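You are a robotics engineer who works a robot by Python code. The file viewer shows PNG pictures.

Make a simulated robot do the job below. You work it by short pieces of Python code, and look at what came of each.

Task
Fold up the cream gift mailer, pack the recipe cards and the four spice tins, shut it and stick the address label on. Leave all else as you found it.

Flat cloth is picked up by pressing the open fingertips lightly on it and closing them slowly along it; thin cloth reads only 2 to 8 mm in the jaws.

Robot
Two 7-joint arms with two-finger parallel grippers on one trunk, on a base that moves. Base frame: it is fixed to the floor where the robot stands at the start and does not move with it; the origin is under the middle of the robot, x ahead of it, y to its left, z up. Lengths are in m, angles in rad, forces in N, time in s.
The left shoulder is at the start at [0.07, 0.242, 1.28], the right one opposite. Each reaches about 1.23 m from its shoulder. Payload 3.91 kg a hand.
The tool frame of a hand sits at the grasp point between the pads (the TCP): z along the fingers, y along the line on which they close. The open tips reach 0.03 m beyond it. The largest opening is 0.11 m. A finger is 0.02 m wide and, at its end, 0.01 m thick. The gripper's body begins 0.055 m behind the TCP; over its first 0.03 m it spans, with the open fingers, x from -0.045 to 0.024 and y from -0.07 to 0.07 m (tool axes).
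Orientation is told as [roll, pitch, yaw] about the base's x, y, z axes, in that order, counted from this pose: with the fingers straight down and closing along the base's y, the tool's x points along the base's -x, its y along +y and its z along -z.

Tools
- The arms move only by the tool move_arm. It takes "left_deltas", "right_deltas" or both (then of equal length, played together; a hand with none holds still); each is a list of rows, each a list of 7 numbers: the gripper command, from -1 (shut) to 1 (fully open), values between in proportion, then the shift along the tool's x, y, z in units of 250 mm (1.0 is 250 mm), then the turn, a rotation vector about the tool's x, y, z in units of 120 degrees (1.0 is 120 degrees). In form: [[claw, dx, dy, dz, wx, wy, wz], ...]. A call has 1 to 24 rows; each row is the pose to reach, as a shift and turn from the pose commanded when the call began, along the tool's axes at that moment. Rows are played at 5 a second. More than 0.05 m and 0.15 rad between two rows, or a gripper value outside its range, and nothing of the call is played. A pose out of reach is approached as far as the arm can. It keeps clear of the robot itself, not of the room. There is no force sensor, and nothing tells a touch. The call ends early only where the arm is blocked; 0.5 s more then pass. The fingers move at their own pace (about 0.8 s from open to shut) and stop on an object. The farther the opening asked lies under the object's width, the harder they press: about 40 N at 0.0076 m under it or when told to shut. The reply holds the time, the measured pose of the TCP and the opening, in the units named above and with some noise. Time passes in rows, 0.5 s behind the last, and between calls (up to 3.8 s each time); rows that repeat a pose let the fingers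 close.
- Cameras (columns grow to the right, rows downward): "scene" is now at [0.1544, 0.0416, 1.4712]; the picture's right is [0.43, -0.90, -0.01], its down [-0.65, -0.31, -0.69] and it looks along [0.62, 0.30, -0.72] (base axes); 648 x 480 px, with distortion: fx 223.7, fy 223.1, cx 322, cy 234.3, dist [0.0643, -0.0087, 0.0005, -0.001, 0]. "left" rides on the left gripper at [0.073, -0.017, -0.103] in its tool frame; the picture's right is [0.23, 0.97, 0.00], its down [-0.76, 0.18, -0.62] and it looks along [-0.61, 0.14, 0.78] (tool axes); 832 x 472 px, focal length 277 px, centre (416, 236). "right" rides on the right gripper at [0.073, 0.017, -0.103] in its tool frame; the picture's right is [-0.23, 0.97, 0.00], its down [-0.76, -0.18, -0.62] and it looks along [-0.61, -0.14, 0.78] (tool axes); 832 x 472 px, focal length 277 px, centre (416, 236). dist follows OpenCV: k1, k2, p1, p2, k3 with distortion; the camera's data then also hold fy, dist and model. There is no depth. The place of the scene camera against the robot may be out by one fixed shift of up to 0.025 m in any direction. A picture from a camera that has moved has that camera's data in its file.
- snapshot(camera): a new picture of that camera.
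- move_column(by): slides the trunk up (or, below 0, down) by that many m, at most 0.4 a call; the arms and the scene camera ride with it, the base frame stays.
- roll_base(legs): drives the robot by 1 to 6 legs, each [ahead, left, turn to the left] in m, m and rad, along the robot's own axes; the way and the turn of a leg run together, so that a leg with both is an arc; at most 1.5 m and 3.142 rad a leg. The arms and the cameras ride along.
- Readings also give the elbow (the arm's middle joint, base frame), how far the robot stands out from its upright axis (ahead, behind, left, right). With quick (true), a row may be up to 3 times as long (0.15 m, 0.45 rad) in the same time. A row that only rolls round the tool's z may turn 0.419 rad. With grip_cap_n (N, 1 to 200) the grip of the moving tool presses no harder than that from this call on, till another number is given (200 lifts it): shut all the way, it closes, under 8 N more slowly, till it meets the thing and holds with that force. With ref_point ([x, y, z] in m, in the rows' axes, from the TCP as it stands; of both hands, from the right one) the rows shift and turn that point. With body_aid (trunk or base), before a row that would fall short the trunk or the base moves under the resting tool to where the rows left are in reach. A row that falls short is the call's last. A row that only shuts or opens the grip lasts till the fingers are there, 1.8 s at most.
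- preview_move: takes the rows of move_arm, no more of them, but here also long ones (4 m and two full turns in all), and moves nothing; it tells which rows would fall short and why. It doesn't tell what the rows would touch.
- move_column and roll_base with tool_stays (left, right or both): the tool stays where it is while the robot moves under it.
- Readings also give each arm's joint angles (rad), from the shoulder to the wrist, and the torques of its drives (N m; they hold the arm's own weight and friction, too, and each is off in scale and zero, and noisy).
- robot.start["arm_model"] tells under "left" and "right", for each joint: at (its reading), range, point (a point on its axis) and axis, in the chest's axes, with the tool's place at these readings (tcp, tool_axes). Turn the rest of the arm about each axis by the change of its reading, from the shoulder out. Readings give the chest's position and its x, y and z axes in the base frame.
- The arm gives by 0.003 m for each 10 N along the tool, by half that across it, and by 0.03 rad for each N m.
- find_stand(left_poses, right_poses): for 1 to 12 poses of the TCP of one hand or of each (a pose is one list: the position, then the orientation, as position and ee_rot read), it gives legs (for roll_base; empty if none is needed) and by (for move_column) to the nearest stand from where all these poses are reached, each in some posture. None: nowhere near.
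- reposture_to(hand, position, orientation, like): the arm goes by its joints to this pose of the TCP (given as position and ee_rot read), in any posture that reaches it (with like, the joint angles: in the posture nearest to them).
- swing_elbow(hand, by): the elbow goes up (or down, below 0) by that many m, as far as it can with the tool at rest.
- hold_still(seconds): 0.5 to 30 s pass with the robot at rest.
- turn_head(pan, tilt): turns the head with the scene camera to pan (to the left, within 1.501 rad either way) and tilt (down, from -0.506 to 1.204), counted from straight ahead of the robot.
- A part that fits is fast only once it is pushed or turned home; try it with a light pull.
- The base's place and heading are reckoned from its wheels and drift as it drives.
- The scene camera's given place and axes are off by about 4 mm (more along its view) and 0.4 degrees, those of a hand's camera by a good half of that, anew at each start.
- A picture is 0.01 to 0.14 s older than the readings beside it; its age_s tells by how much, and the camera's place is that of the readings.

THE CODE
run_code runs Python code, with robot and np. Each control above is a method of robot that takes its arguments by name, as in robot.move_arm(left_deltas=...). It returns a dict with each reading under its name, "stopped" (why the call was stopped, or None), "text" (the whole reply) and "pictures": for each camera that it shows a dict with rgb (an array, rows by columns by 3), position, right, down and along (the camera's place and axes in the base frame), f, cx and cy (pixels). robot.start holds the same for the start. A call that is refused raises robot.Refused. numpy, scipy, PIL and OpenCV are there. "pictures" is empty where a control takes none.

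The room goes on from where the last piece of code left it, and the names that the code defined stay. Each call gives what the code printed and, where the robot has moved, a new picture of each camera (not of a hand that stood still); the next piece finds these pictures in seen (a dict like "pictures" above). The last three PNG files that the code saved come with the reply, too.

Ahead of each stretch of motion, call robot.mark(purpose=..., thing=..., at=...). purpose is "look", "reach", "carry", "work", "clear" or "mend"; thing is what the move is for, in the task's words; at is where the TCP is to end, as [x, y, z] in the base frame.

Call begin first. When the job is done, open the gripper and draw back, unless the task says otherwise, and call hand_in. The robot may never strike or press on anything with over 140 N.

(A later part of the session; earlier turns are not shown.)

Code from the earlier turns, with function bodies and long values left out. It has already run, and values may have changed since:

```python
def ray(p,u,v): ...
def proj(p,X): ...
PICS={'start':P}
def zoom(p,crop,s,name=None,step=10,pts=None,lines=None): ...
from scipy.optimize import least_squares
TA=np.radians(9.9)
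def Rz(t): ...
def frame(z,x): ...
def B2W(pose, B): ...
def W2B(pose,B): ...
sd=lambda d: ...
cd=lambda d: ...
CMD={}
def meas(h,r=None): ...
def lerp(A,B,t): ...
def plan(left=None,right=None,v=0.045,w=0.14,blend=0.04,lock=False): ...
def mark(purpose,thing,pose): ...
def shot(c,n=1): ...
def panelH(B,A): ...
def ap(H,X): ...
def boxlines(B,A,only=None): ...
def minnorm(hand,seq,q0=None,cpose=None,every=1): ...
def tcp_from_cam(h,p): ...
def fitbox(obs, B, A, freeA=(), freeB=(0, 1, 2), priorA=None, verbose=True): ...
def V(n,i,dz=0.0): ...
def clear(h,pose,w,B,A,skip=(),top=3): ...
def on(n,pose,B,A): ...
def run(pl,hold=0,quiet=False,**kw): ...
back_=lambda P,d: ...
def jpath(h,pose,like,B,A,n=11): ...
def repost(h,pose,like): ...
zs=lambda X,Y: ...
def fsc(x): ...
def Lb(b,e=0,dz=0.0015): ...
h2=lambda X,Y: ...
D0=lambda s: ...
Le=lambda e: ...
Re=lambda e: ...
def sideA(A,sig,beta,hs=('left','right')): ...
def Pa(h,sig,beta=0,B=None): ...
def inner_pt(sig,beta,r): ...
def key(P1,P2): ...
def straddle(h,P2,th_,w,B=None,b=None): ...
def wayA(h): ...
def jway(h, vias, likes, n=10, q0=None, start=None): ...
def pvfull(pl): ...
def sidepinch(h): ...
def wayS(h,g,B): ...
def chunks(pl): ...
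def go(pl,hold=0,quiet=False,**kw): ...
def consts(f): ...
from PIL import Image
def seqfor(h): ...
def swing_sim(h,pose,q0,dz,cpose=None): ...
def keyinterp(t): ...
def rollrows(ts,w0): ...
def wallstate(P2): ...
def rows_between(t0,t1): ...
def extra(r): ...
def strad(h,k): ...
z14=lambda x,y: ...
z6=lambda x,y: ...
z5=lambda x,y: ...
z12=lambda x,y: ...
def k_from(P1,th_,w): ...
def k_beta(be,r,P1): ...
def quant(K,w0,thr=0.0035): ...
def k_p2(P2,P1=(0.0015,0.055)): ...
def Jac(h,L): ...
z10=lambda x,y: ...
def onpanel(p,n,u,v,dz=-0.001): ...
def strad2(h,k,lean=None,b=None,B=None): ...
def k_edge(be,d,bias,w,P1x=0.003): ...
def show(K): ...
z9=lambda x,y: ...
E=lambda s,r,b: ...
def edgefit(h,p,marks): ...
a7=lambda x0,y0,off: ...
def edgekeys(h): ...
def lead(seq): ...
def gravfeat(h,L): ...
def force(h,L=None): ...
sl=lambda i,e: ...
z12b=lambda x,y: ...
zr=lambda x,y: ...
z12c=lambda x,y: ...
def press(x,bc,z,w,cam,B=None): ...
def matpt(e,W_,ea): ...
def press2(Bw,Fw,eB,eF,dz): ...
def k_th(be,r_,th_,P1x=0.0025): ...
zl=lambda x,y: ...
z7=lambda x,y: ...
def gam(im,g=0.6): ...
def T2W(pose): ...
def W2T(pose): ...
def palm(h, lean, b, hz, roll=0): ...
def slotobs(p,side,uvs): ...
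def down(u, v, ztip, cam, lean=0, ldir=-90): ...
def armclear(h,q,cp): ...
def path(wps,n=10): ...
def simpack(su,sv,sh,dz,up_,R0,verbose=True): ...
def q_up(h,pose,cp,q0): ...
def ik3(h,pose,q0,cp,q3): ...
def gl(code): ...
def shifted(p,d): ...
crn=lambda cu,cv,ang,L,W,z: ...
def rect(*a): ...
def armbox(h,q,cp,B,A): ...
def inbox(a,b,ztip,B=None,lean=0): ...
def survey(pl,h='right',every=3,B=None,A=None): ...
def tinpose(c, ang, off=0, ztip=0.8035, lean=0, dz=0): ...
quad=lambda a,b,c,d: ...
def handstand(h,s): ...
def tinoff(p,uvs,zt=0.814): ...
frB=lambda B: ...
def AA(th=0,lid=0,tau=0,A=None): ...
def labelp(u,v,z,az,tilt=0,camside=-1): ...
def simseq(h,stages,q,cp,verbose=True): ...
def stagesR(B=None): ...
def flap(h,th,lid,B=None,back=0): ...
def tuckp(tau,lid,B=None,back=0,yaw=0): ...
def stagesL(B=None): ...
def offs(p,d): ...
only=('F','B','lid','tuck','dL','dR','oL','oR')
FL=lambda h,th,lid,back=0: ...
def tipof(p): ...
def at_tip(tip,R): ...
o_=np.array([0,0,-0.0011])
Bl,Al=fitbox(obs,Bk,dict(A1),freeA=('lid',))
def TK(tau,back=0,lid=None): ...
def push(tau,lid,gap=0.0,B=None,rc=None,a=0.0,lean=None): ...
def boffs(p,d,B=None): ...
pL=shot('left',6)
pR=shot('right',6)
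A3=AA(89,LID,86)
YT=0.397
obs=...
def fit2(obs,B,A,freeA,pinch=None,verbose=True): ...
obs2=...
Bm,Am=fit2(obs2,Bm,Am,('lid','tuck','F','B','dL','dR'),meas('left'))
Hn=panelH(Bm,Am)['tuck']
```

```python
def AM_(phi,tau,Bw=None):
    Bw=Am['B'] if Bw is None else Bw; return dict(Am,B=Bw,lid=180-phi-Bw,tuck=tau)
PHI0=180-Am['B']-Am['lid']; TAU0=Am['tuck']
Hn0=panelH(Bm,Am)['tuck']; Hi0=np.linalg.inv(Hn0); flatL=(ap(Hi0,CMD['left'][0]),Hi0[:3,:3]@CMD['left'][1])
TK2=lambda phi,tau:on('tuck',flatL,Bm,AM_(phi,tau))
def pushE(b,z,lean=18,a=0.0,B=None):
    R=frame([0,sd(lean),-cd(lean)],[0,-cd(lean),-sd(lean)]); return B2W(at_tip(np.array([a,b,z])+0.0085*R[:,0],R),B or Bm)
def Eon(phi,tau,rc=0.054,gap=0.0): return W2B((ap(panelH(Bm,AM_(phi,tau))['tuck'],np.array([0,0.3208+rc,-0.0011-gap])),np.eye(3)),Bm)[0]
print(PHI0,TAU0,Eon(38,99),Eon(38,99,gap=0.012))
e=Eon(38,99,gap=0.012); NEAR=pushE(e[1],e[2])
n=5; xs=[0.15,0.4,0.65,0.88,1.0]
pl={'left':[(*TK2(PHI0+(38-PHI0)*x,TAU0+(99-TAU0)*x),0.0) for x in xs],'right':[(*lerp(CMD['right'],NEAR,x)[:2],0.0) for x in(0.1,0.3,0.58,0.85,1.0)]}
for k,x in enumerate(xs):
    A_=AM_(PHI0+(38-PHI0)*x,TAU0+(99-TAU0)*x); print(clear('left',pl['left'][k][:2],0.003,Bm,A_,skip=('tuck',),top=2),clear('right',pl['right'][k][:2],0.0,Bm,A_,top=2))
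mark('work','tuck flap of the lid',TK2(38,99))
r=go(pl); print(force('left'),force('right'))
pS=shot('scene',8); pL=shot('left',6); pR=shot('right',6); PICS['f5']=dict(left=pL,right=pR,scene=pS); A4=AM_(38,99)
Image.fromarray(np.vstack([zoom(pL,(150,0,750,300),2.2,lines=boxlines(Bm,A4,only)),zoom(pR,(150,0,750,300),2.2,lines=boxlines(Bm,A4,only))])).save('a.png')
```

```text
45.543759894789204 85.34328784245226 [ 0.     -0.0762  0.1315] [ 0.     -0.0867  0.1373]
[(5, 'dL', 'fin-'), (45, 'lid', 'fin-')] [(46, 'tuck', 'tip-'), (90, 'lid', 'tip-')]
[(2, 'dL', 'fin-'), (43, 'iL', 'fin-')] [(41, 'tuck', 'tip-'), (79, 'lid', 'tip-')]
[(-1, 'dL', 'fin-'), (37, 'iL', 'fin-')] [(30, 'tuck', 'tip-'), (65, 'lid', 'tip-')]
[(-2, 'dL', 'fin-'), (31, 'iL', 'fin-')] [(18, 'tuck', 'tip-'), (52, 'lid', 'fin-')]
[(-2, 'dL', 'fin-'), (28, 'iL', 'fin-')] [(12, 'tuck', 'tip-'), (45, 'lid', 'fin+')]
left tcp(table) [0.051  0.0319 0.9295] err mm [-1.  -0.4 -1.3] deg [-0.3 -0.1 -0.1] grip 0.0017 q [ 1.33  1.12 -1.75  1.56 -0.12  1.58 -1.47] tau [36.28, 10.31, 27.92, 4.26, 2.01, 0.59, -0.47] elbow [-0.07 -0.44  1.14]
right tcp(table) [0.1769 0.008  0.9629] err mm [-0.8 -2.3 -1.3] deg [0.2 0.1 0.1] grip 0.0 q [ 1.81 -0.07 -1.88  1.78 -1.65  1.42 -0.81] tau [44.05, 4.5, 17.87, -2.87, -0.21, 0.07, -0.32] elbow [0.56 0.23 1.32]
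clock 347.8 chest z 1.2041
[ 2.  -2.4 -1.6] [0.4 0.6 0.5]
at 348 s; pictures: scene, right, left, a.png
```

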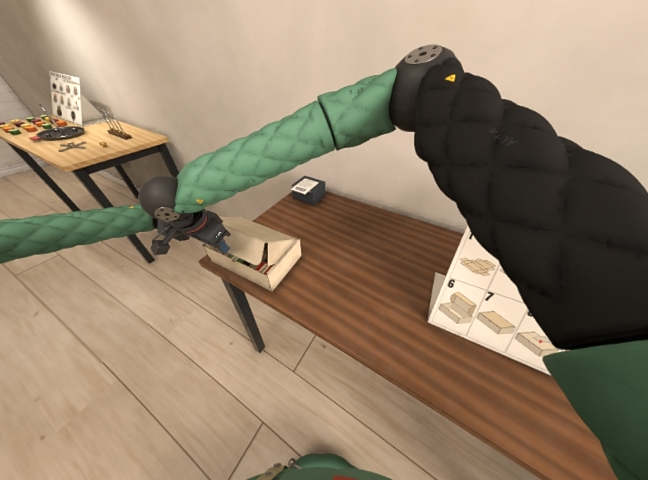

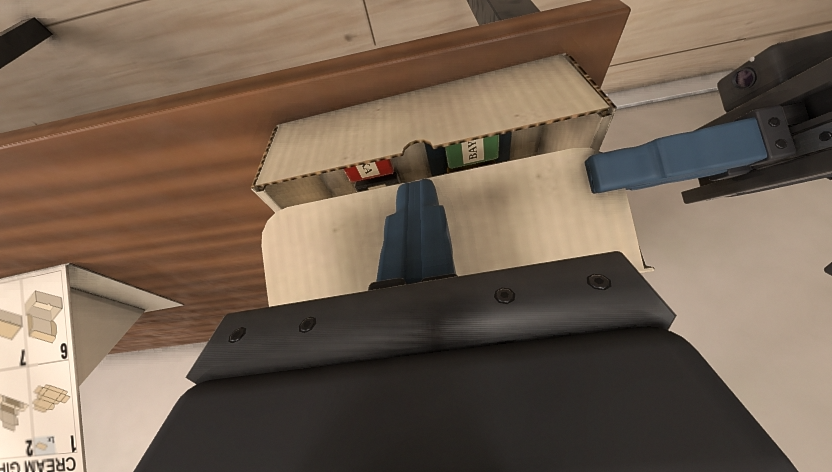

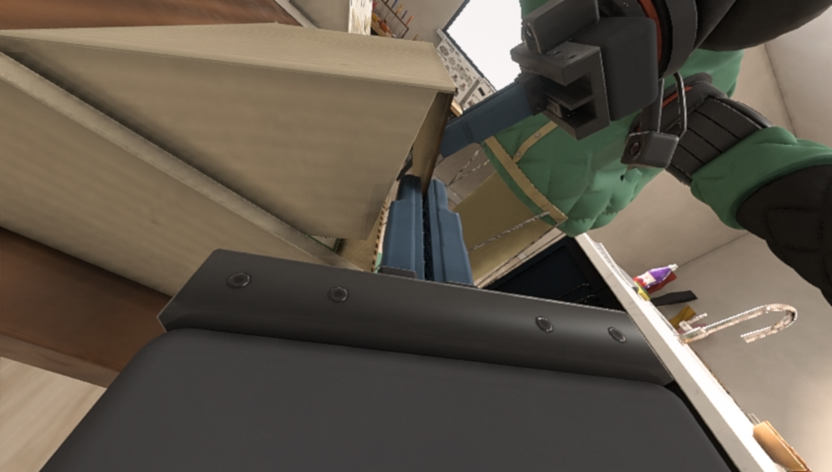

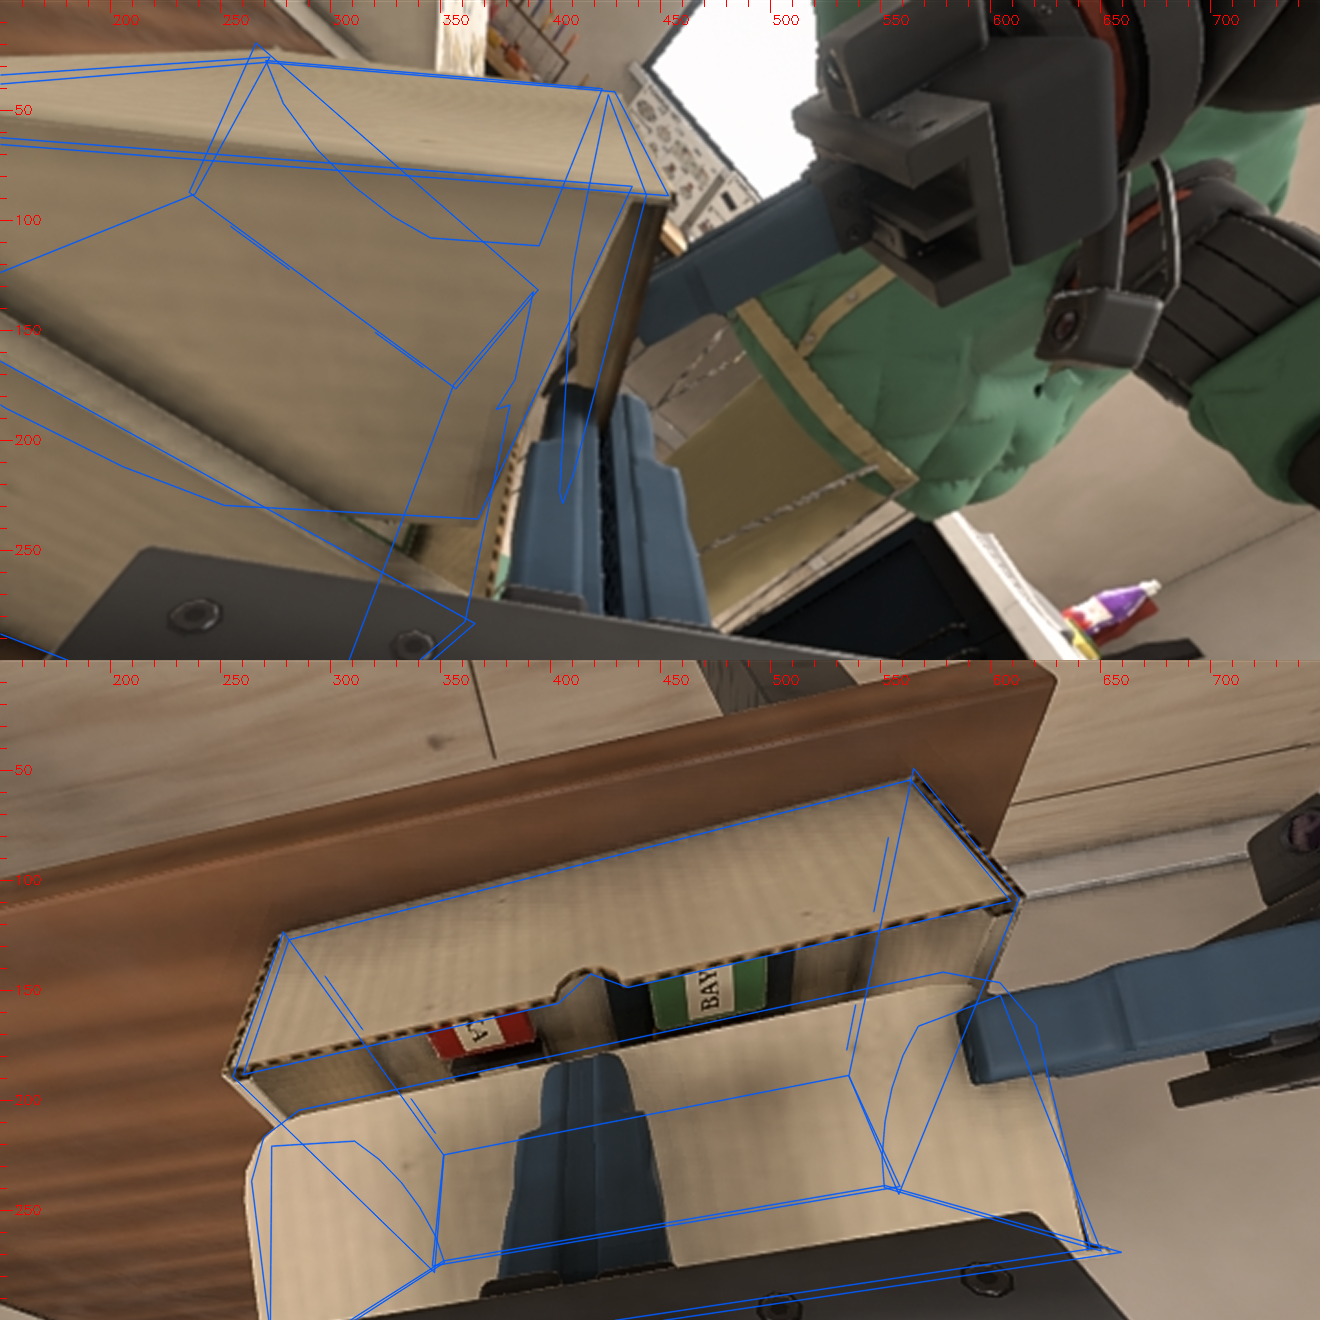

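```python
def lidpress(phi,gap=0.0,s=0.11,a=-0.072,Bw=None,B=None,roll=70):
    B=B or Bm; Hl=panelH(B,AM_(phi,100,Bw))['lid']; X=ap(Hl,np.array([a,0.1614+s,-0.0011-gap])); nrm=-Hl[:3,2]
    R=B2W((np.zeros(3),frame([cd(15),0,-sd(15)],[0,cd(roll),sd(roll)])),B)[1]
    c=np.array([[i*0.0085,j*0.009,-0.001] for i in(-1,1) for j in(-1,1)])@R.T; k=(c@nrm).argmin()
    return at_tip(X-c[k],R)
e=Eon(38,99); TOUCH=pushE(e[1]+0.003,e[2])
mark('work','tuck flap of the lid',TOUCH)
r=go({'right':[(*lerp(CMD['right'],TOUCH,0.6)[:2],0.0),(*TOUCH,0.0)]},quiet=True); print(force('left'),force('right'),np.round(W2B(meas('right'),Bm)[0]-W2B(TOUCH,Bm)[0],4))
c=CMD['left']; nout=-panelH(Bm,A4)['tuck'][:3,2]
l0=(c[0]+0.002*nout,c[1]); l1=(l0[0]-0.04*c[1][:,2],c[1])
l3=lidpress(38,0.016); l2=(l3[0]-Rz(TA+np.radians(Bm[2]))@[0.066,0.006,0.0],l3[1])
pl=plan(left=[(*l1,0.009),(*l2,0.0),(*l3,0.0),(*lidpress(38,0.003),0.0)],v=0.04,blend=0.015)
pl['left']=[(*l0,0.009)]*2+pl['left']
print(len(pl['left']),pvfull(pl)); print([clear('left',s[:2],s[2],Bm,A4,top=1)[0] for s in pl['left']]); minnorm('left',pl['left'],every=4);
```

```text
[-1.2  3.8 -2.7] [ 2.  -5.2  3.9] [-0.0011 -0.0039  0.001 ]
8 every row is in reach
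[(-2, 'dL', 'fin-'), (-2, 'dL', 'fin-'), (3, 'dL', 'tip-'), (15, 'dL', 'tip+'), (15, 'dL', 'tip+'), (12, 'dL', 'tip+'), (14, 'lid', 'tip+'), (2, 'lid', 'tip+')]
0 [ 1.33  1.1  -1.75  1.53 -0.11  1.59 -1.47] 0.000 [-0.07 -0.43  1.13]
4 [ 1.42  1.01 -1.73  1.38 -0.25  1.62 -1.49] 0.000 [-0.07 -0.38  1.15]
7 [ 1.44  1.   -1.73  1.51 -0.31  1.46 -1.47] 0.000 [-0.07 -0.37  1.15]
at 349 s; pictures: scene, right
```

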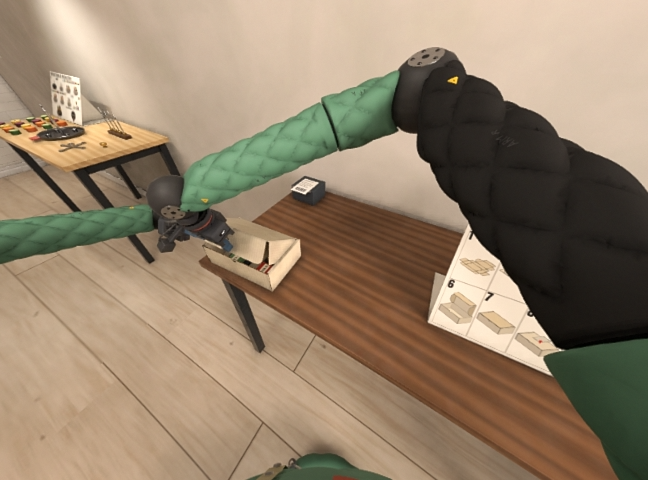

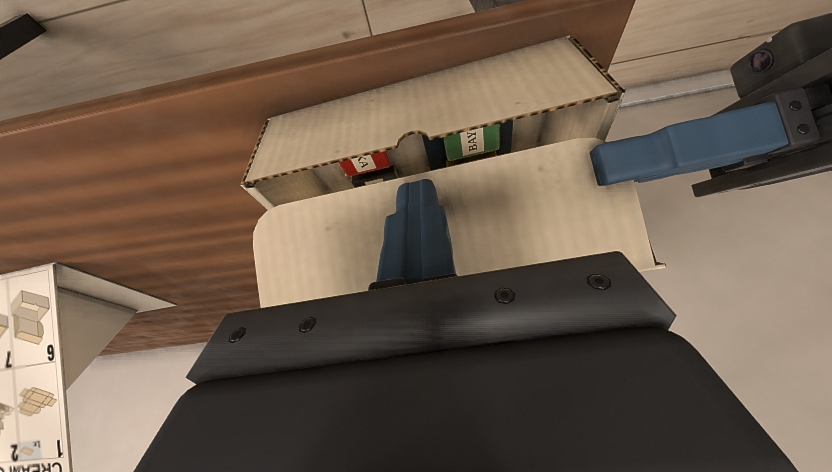

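```python
mark('reach','lid of the mailer',lidpress(38,0.003))
r=go(pl); print(force('left'),force('right'))
pS=shot('scene',8); pL=shot('left',6); pR=shot('right',6); PICS['f6']=dict(left=pL,right=pR,scene=pS)
Image.fromarray(np.vstack([zoom(pL,(100,0,700,300),2.2,lines=boxlines(Bm,A4,only)),zoom(pR,(150,0,750,300),2.2,lines=boxlines(Bm,A4,only))])).save('a.png')
Image.fromarray(zoom(pS,(170,190,320,310),7,lines=boxlines(Bm,A4,only))).save('b.png')
```

```text
left tcp(table) [0.0743 0.115  0.9655] err mm [-0.8  0.5  1.3] deg [-0.3  0.1  0.1] grip 0.0 q [ 1.45  1.02 -1.73  1.54 -0.31  1.45 -1.46] tau [40.25, 4.79, 23.72, 5.9, 1.21, 0.43, -0.27] elbow [-0.07 -0.38  1.16]
right tcp(table) [0.1766 0.0213 0.9569] err mm [-0.5 -2.5 -1.5] deg [0.2 0.  0.1] grip 0.0 q [ 1.8  -0.06 -1.88  1.77 -1.66  1.42 -0.83] tau [45.66, 6.8, 17.39, -2.82, -0.59, 0.01, -0.47] elbow [0.57 0.24 1.31]
clock 350.7 chest z 1.2032
[-2.8  1.1  2.6] [-1.  -2.1 -0.1]
at 351 s; pictures: scene, left, a.png, b.png
```

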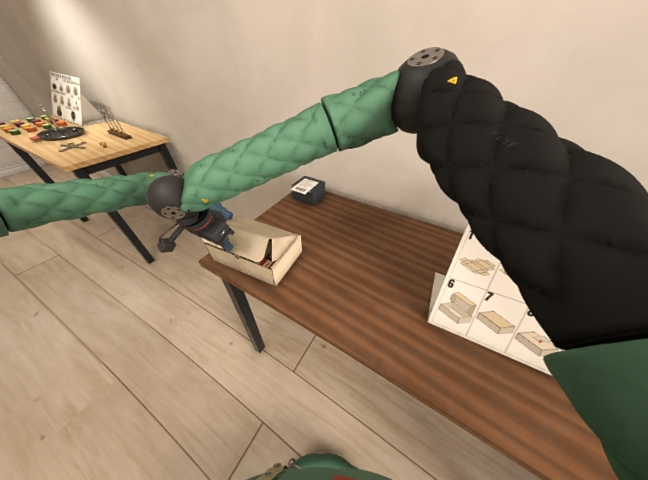

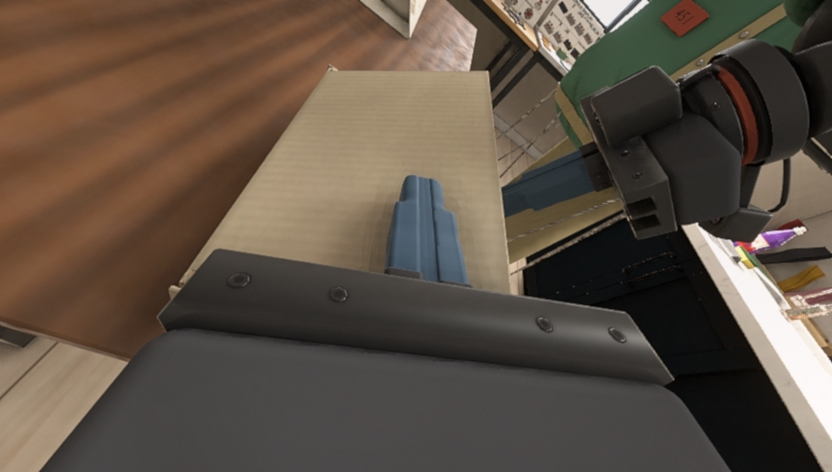

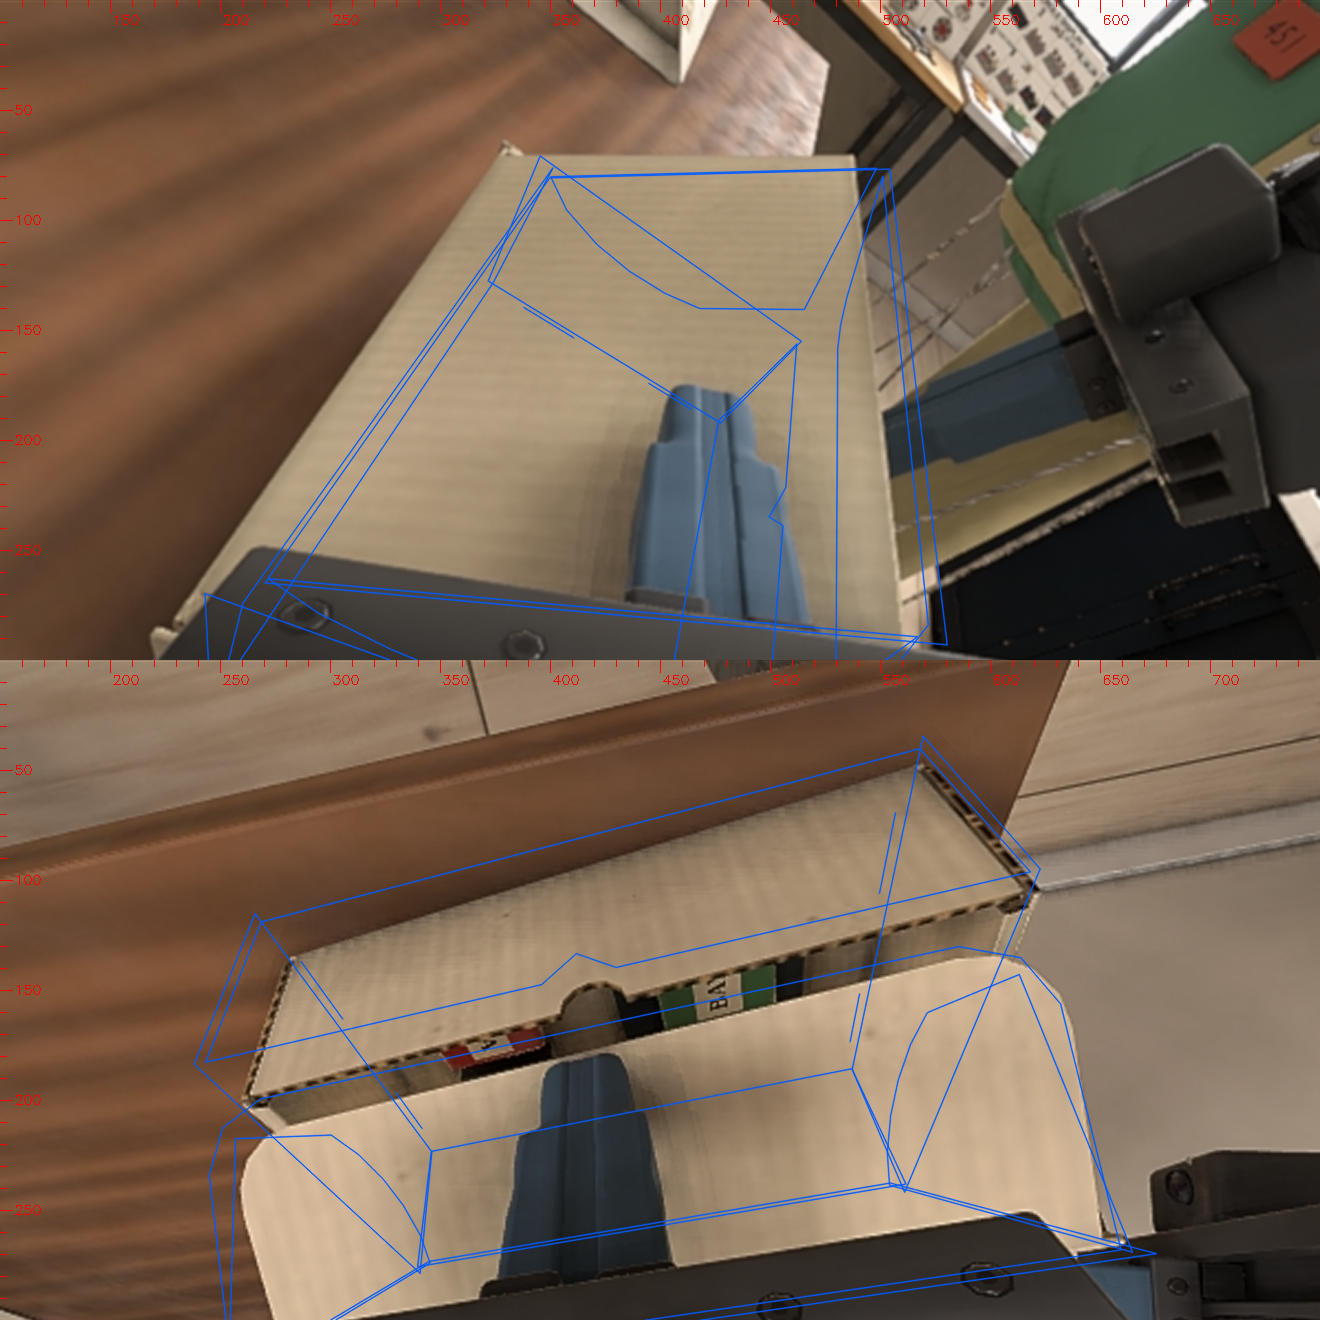

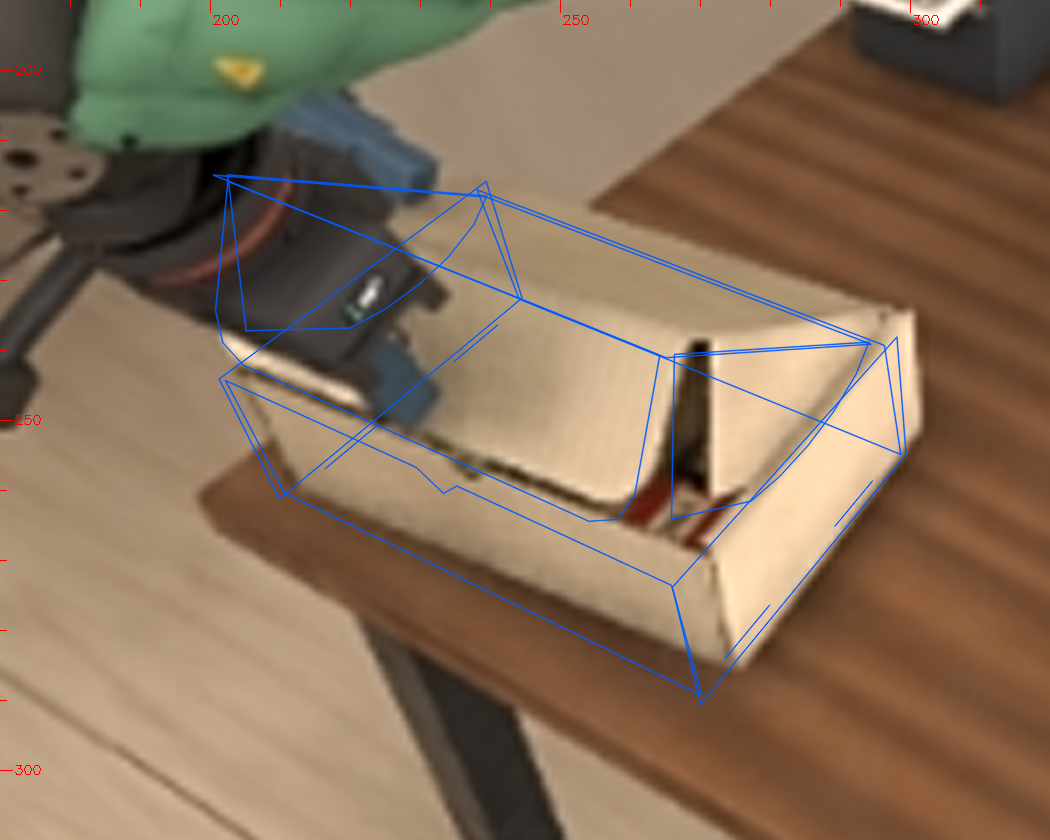

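```python
Image.fromarray(gam(zoom(pR,(240,30,690,290),3.4),0.9)).save('a.png')
obs=[(pR,'F',np.array([0.1247,-0.0802,-0.0011]),284,135.5),(pR,'F',np.array([-0.1247,-0.0802,-0.0011]),566.5,48,2),(pR,'oR',V('oR',1)+o_,260,201),(pR,'oL',V('oL',1)+o_,622,105),
     (pR,'F',np.array([0.0114,-0.1614,0]),404.5,161.5),(pR,'F',np.array([-0.0114,-0.1614,0]),433,153.5),
     (pR,'tuck',np.array([0.092,0.395,-0.001]),279,213,2),(pR,'tuck',np.array([-0.092,0.395,-0.001]),590,135,2),
     (pL,'lid',np.array([0.1178,0.1614,-0.0011]),329,71,2),(pL,'lid',V('lid',2)+o_,488.5,71,2),(pR,'lid',V('lid',3),662,263,3),
     (pS,'oR',V('oR',0)+o_,275,286,1.5),(pS,'oR',V('oR',3)+o_,301.7,252,1.5),(pS,'oR',V('oR',2)+o_,300.3,234.3,1.5),(pS,'tuck',V('tuck',1),269,238.5,1.5)]
Bo,Ao=fit2(obs,Bm,dict(A4),('lid','tuck','B'))
print('phi',180-Ao['B']-Ao['lid'])
Hs_=panelH(Bo,Ao); t=meas('right'); Ew=tipof(t)-0.0085*t[1][:,0]; print('E on tuck',np.round(ap(np.linalg.inv(Hs_['tuck']),Ew),4),'E in box',np.round(W2B((Ew,np.eye(3)),Bo)[0],4))
t=meas('left'); c=np.array([[i*0.0085,j*0.009,-0.001] for i in(-1,1) for j in(-1,1)])@t[1].T+tipof(t); print('left tip corners on lid',np.round(ap(np.linalg.inv(Hs_['lid']),c),4))
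Image.fromarray(np.vstack([zoom(pL,(100,0,700,300),2.2,lines=boxlines(Bo,Ao,only)),zoom(pR,(150,0,750,300),2.2,lines=boxlines(Bo,Ao,only))])).save('b.png')
```

```text
B [0.1679 0.1282 4.9732] {'lid': 51.9, 'tuck': 88.0, 'B': 92.7} res [-0.2 -1.3 -0.2 -0.7 -2.4  1.2  0.9  0.7 -1.2  1.3  2.1  0.9 -0.7 -0.2 -1.1 -0.4 -1.6 -0.7 -0.4 -0.6  2.5  0.4 -0.4 -0.4 -0.8 -1.1 -0.7 -0.4 -1.1 -0.2 -0.1  0.1]
phi 35.43860229264009
E on tuck [ 0.0003  0.3773 -0.0039] E in box [ 0.0003 -0.0899  0.13  ]
left tip corners on lid [[-0.069   0.2635 -0.0084]
 [-0.0682  0.2809 -0.0037]
 [-0.0645  0.2676 -0.0243]
 [-0.0637  0.285  -0.0196]]
at 351 s; pictures: a.png, b.png
```

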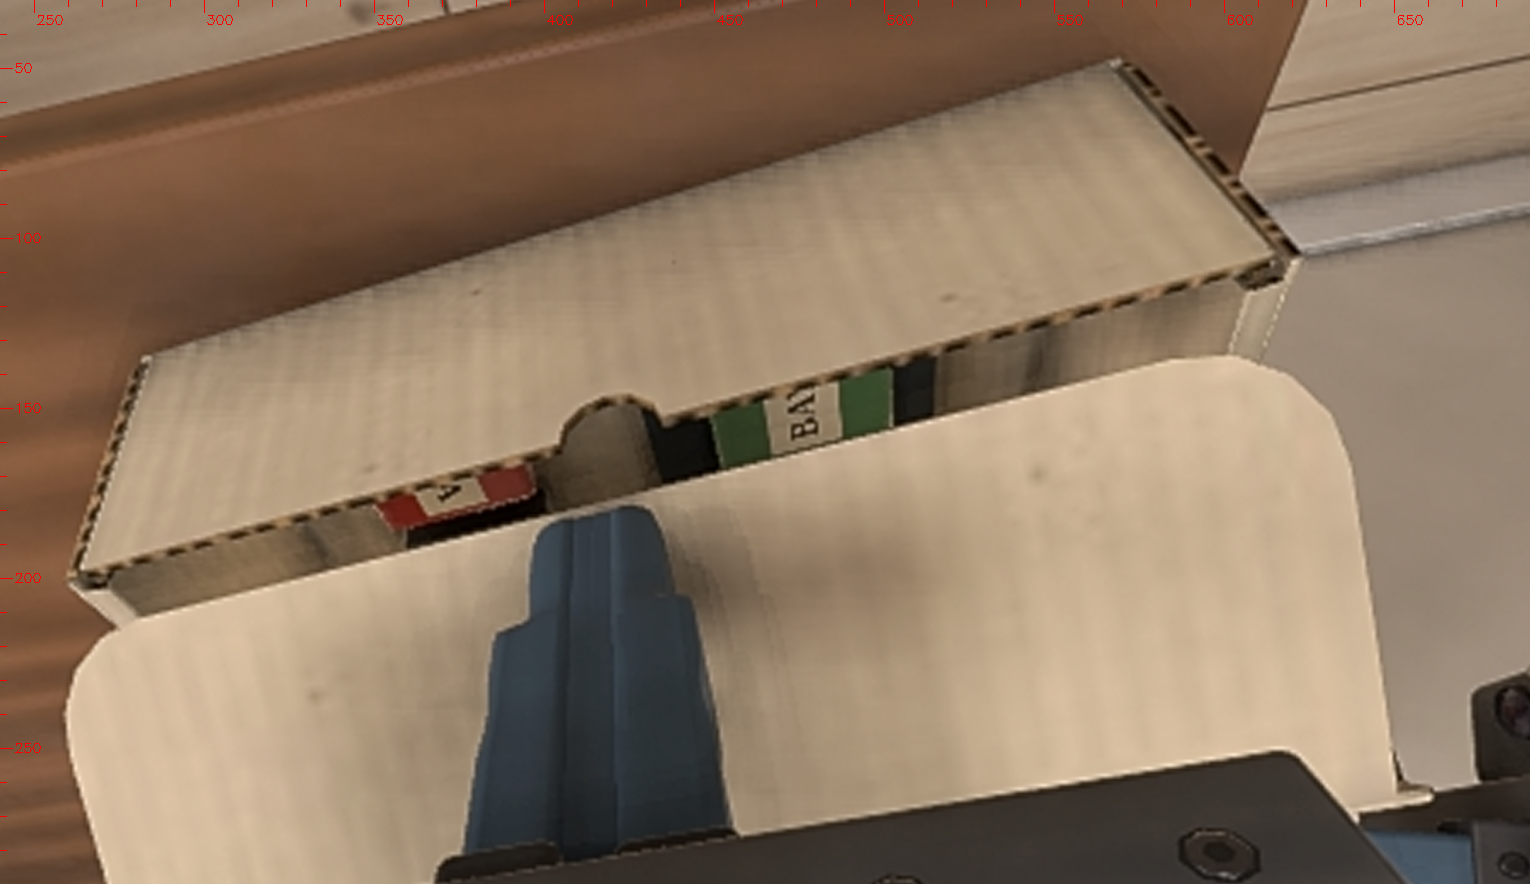

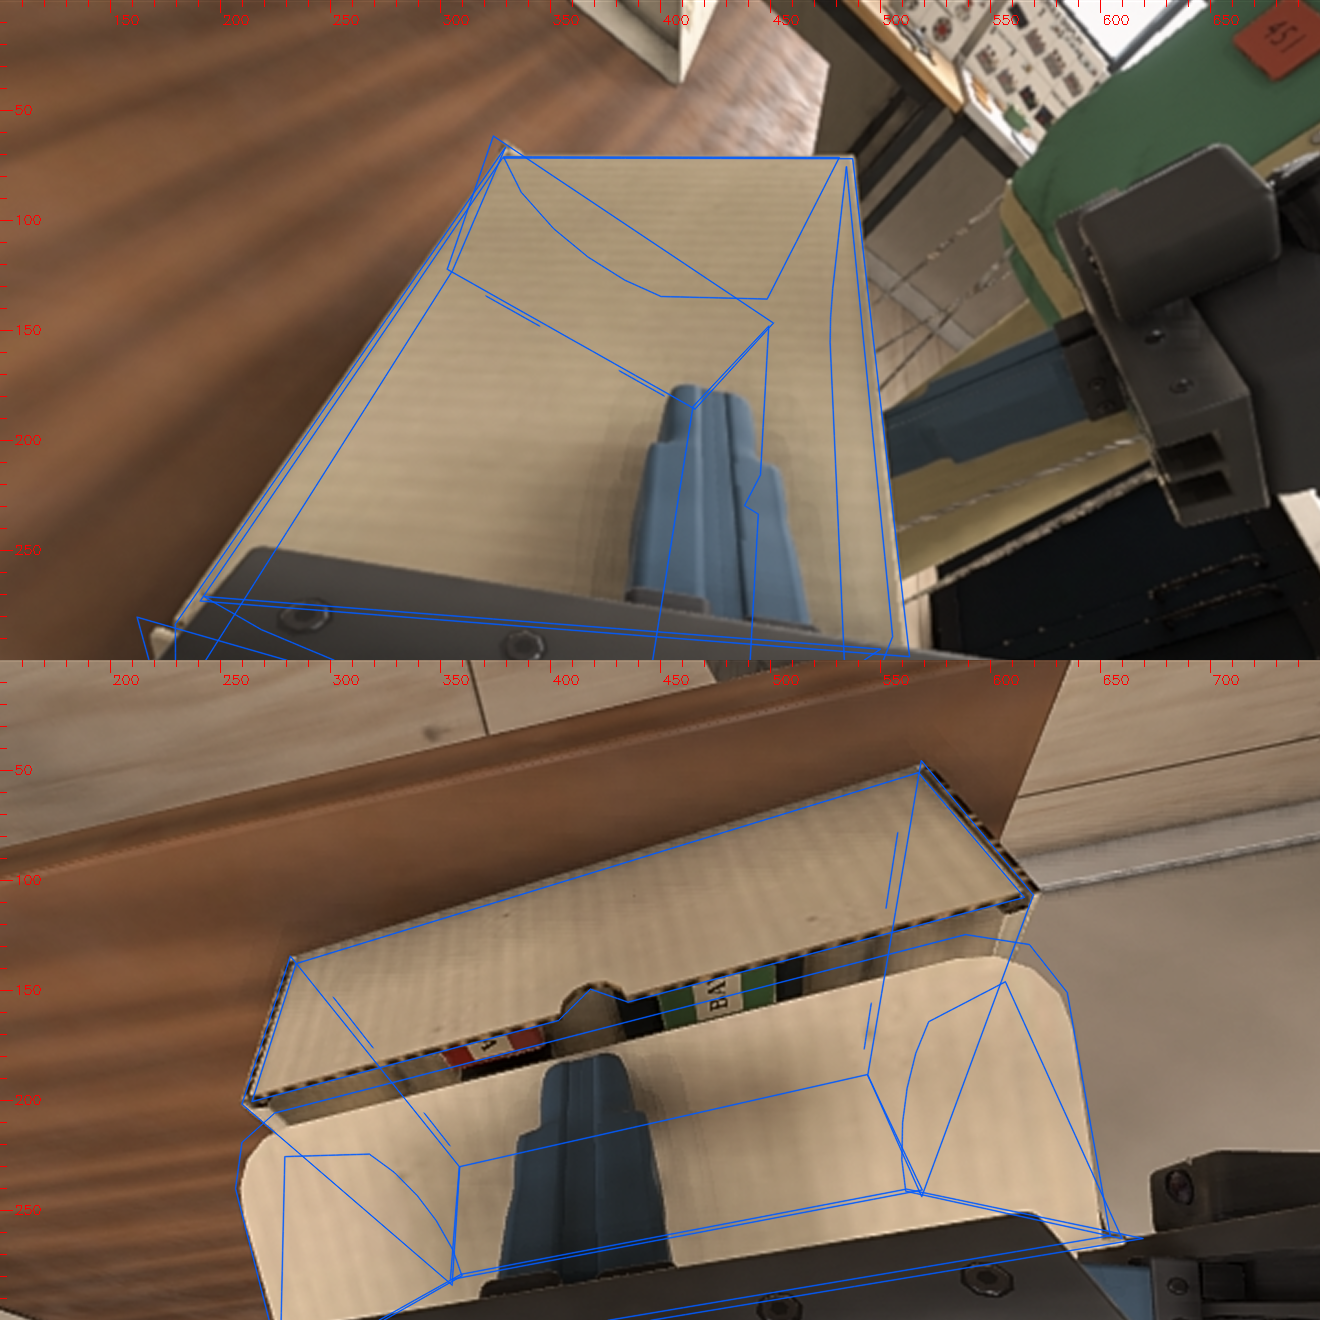

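```python
def lidpt(phi,s,a,B,Bw): return ap(panelH(B,dict(Ao,B=Bw,lid=180-phi-Bw))['lid'],np.array([a,0.1614+s,-0.0011]))
RL=CMD['left'][1]; cL=np.array([-0.0085,0.009,-0.001])@RL.T
cs=np.array([[i*0.0085,j*0.009,-0.001] for i in(-1,1) for j in(-1,1)])@RL.T; cL=cs[1]
LP=lambda phi,B=None,Bw=92.7,s=0.1195,a=-0.068:at_tip(lidpt(phi,s,a,B or Bo,Bw)-cL,RL)
print(np.round((LP(35.4)[0]-CMD['left'][0])@Rz(TA),4))
RR_=CMD['right'][1]
EP=lambda b,z,B=None,a=0.0:at_tip(B2W(([a,b,z],np.eye(3)),B or Bo)[0]+0.0085*RR_[:,0],RR_)
print(np.round((EP(-0.0874,0.1315)[0]-CMD['right'][0])@Rz(TA),4))
st=[(33.6,-0.0874,0.1315),(32.6,-0.083,0.1285),(31.6,-0.0775,0.1245),(30.6,-0.072,0.1205),(29.8,-0.068,0.1175)]
pl={'left':[(*LP(p_),0.0) for p_,b_,z_ in st],'right':[(*EP(b_,z_),0.0) for p_,b_,z_ in st]}
mark('work','tuck flap of the lid',pl['right'][-1])
r=go(pl); print(force('left'),force('right'))
pS=shot('scene',8); pL=shot('left',6); pR=shot('right',6); PICS['f7']=dict(left=pL,right=pR,scene=pS); A5=dict(Ao,lid=180-31-92.7,tuck=112)
Image.fromarray(np.vstack([zoom(pL,(100,0,700,300),2.2,lines=boxlines(Bo,A5,only)),zoom(pR,(150,0,750,300),2.2,lines=boxlines(Bo,A5,only))])).save('a.png')
Image.fromarray(zoom(pS,(180,190,330,310),7,lines=boxlines(Bo,A5,only))).save('b.png')
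```

```text
[-0.0005 -0.0011 -0.0008]
[-0.0011  0.      0.    ]
left tcp(table) [0.076  0.106  0.9529] err mm [ 0.8 -1.1 -0.7] deg [-0.3  0.1  0.4] grip 0.0 q [ 1.43  1.03 -1.73  1.55 -0.32  1.44 -1.47] tau [40.24, 5.97, 25.07, 5.08, 1.15, 0.62, -0.33] elbow [-0.07 -0.39  1.16]
right tcp(table) [0.1751 0.0413 0.9435] err mm [ 0.7 -1.8 -0.9] deg [-0.1  0.1  0.2] grip 0.0 q [ 1.78 -0.05 -1.9   1.75 -1.68  1.4  -0.86] tau [46.92, 4.67, 18.06, -3.59, -0.47, 0.48, -0.32] elbow [0.57 0.24 1.31]
clock 352.2 chest z 1.2031
[-0.7  0.7  1.3] [ 0.3 -0.9 -1.4]
at 352 s; pictures: scene, right, left, a.png, b.png
```

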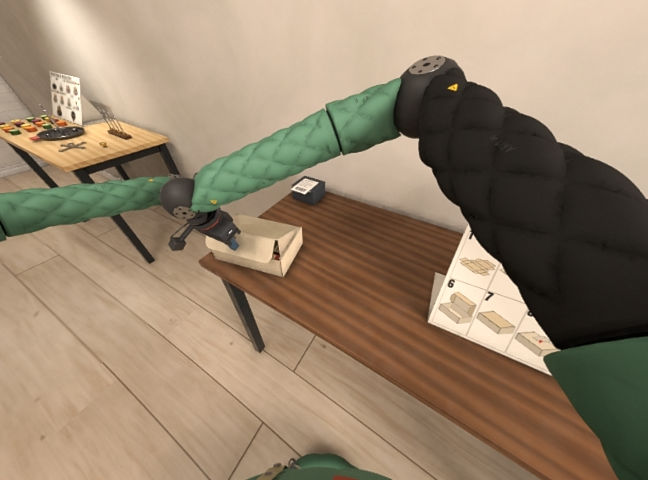

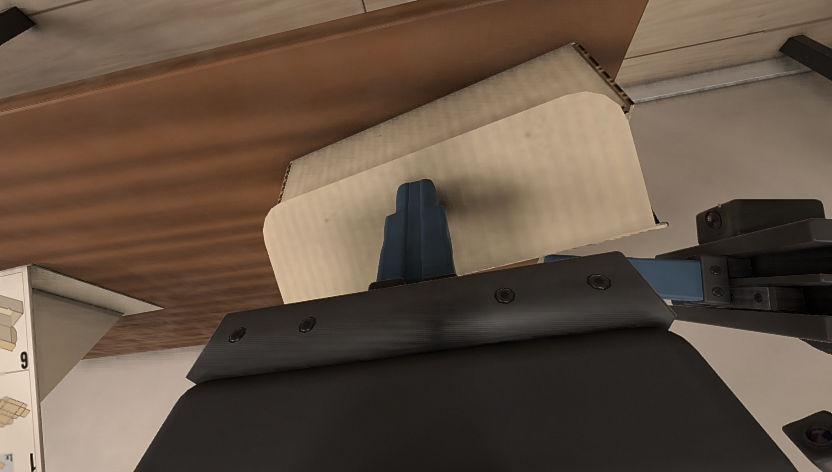

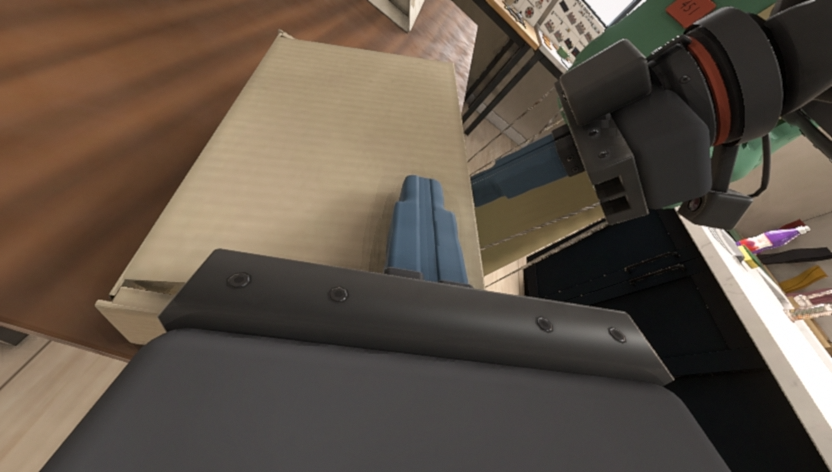

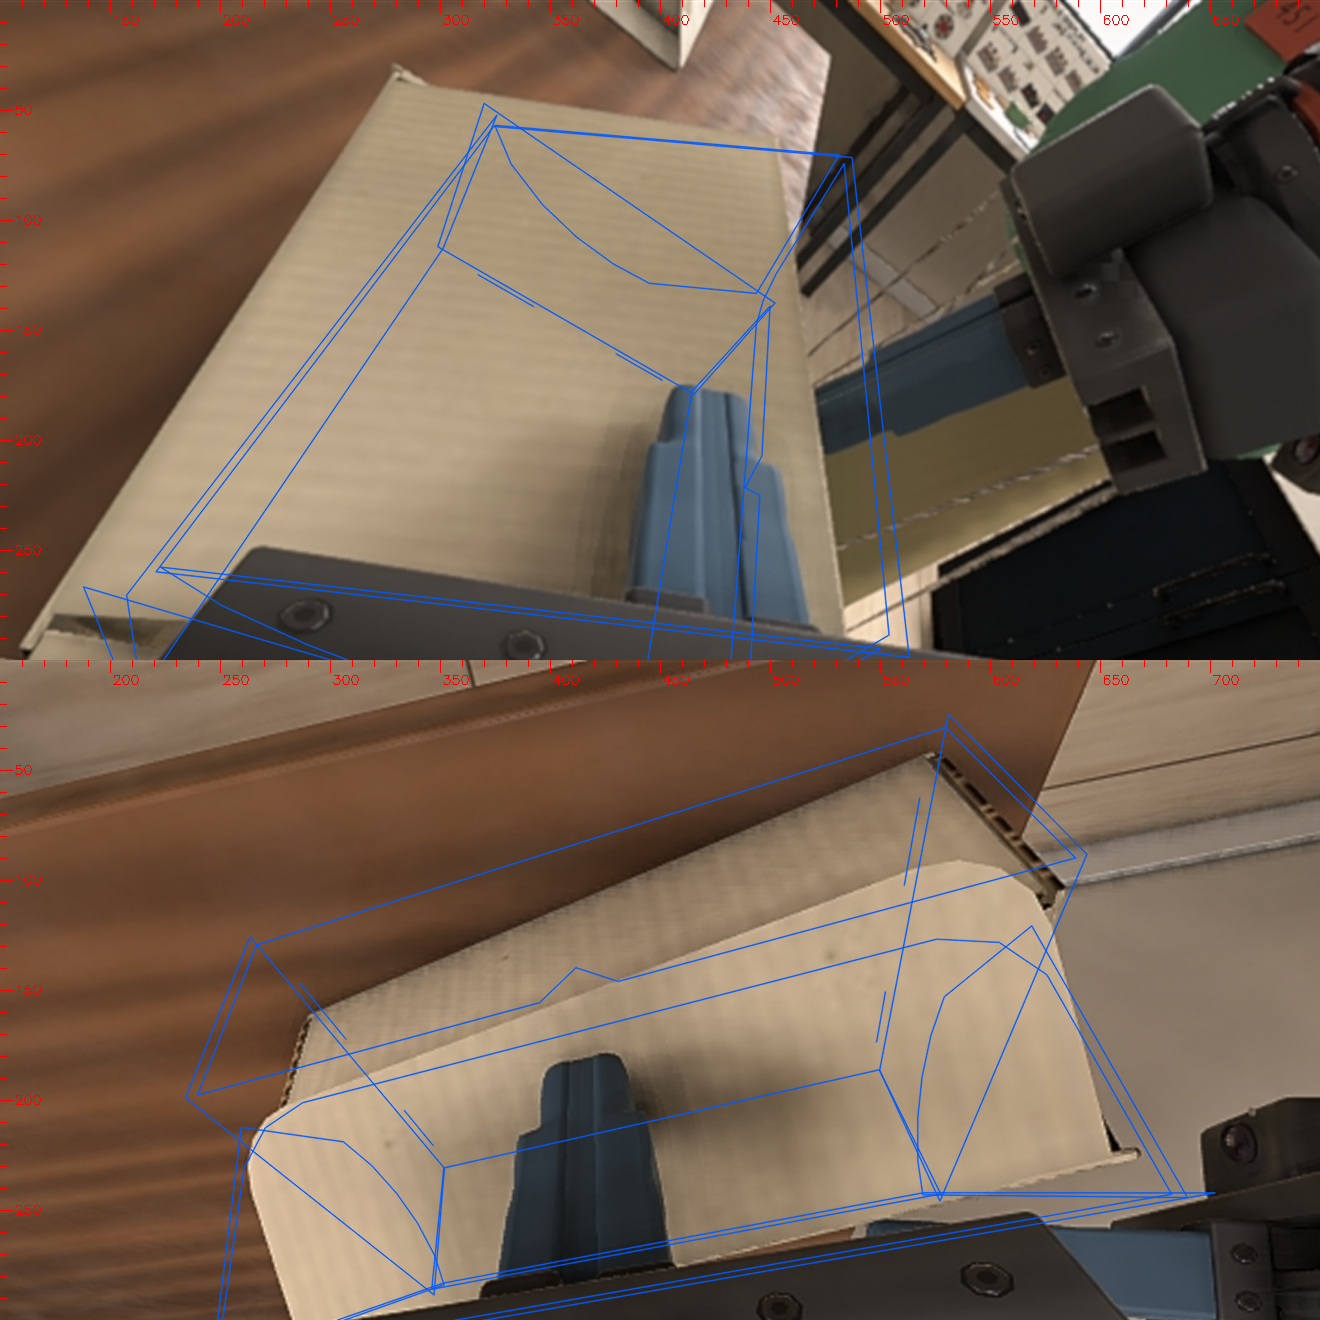

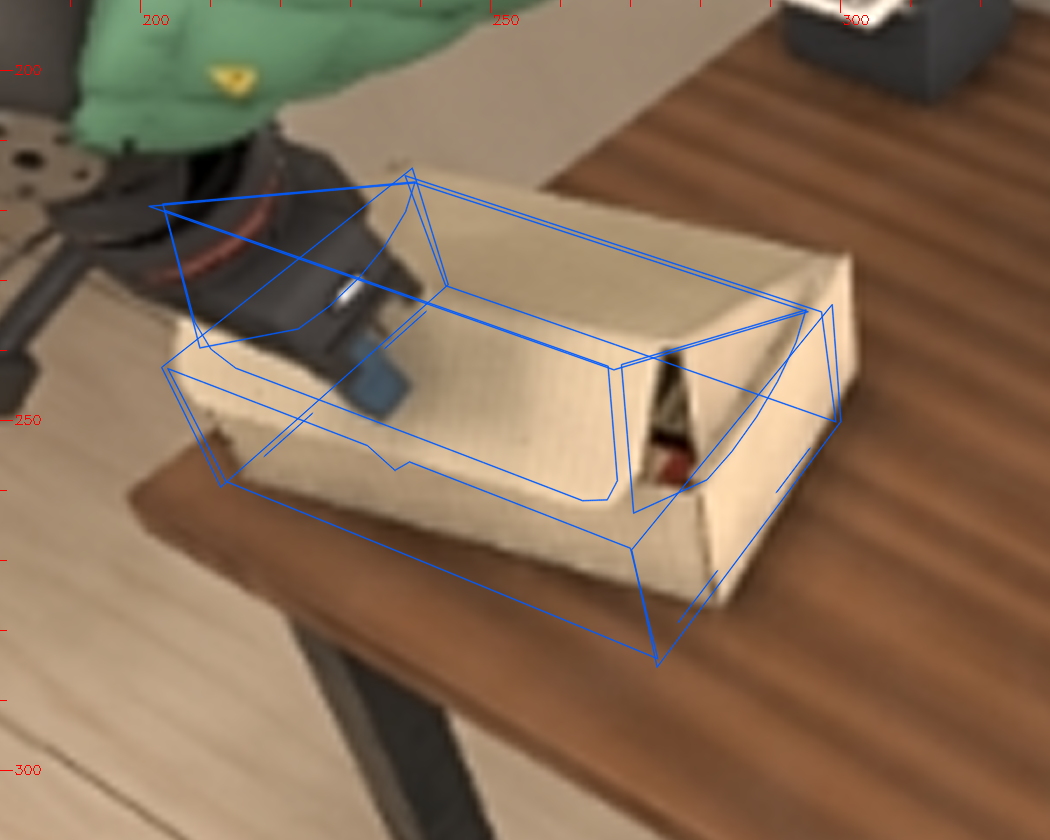

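```python
obs=[(pR,'F',np.array([0.1247,-0.0802,-0.0011]),292,161.5),(pR,'F',np.array([-0.1247,-0.0802,-0.0011]),572,42.5,2),(pR,'oL',V('oL',1)+o_,633,104,1.5),
     (pR,'tuck',np.array([0.092,0.395,-0.001]),281,202,3),(pR,'tuck',np.array([-0.092,0.395,-0.001]),583,91.5,3),(pR,'lid',V('lid',3),666,224,3),
     (pL,'lid',np.array([0.1178,0.1614,-0.0011]),279,37.5,2),(pL,'lid',V('lid',2)+o_,453,62,2),(pL,'oL',V('oL',2)+o_,97,302,3),(pL,'lid',np.array([-0.1178,0.1614,-0.0011]),121,280,3),
     (pS,'oR',V('oR',0)+o_,283,277,1),(pS,'oR',V('oR',3)+o_,302.7,243,1),(pS,'oR',V('oR',2)+o_,301.5,226.3,1),(pS,'tuck',V('tuck',1),274,240,1)]
Bp,Ap=fit2(obs,Bo,dict(A5,tuck=85),('lid','tuck','B'))
def state(B,A):
    Hs_=panelH(B,A); t=meas('right'); Ew=tipof(t)-0.0085*t[1][:,0]
    tipw=ap(Hs_['tuck'],np.array([0,0.395,0]))
    print('phi %.1f'%(180-A['B']-A['lid']),'tau %.1f'%A['tuck'],'E on tuck',np.round(ap(np.linalg.inv(Hs_['tuck']),Ew),4),'E in box',np.round(W2B((Ew,np.eye(3)),B)[0],4),'tuck tip',np.round(W2B((tipw,np.eye(3)),B)[0],4))
    t=meas('left'); c=np.array([[i*0.0085,j*0.009,-0.001] for i in(-1,1) for j in(-1,1)])@t[1].T+tipof(t); print('left tip corners on lid',np.round(ap(np.linalg.inv(Hs_['lid']),c),4).tolist())
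state(Bp,Ap)
Image.fromarray(np.vstack([zoom(pL,(50,0,650,330),2.2,lines=boxlines(Bp,Ap,only)),zoom(pR,(150,0,750,300),2.2,lines=boxlines(Bp,Ap,only))])).save('b.png')
```

```text
B [ 0.1597  0.1499 11.9829] {'lid': 61.9, 'tuck': 79.5, 'B': 92.5} res [-1.  -2.  -1.6 -1.2 -0.4 -0.9 -2.1  0.6 -4.3 -0.1  2.9 -0.6 -1.1 -0.9  0.5 -0.4 -3.3 -0.9 -0.5  0.  -1.1 -0.4 -1.4 -0.6 -1.3 -0.5 -0.3 -0.6 -0.1  0.2]
phi 25.6 tau 79.5 E on tuck [-0.0046  0.3623 -0.0021] E in box [-0.0046 -0.0923  0.1166] tuck tip [-0.     -0.1099  0.0889]
left tip corners on lid [[-0.0653, 0.2766, -0.0041], [-0.0665, 0.2945, -0.0025], [-0.0602, 0.2784, -0.0202], [-0.0614, 0.2963, -0.0186]]
at 352 s; pictures: b.png
```

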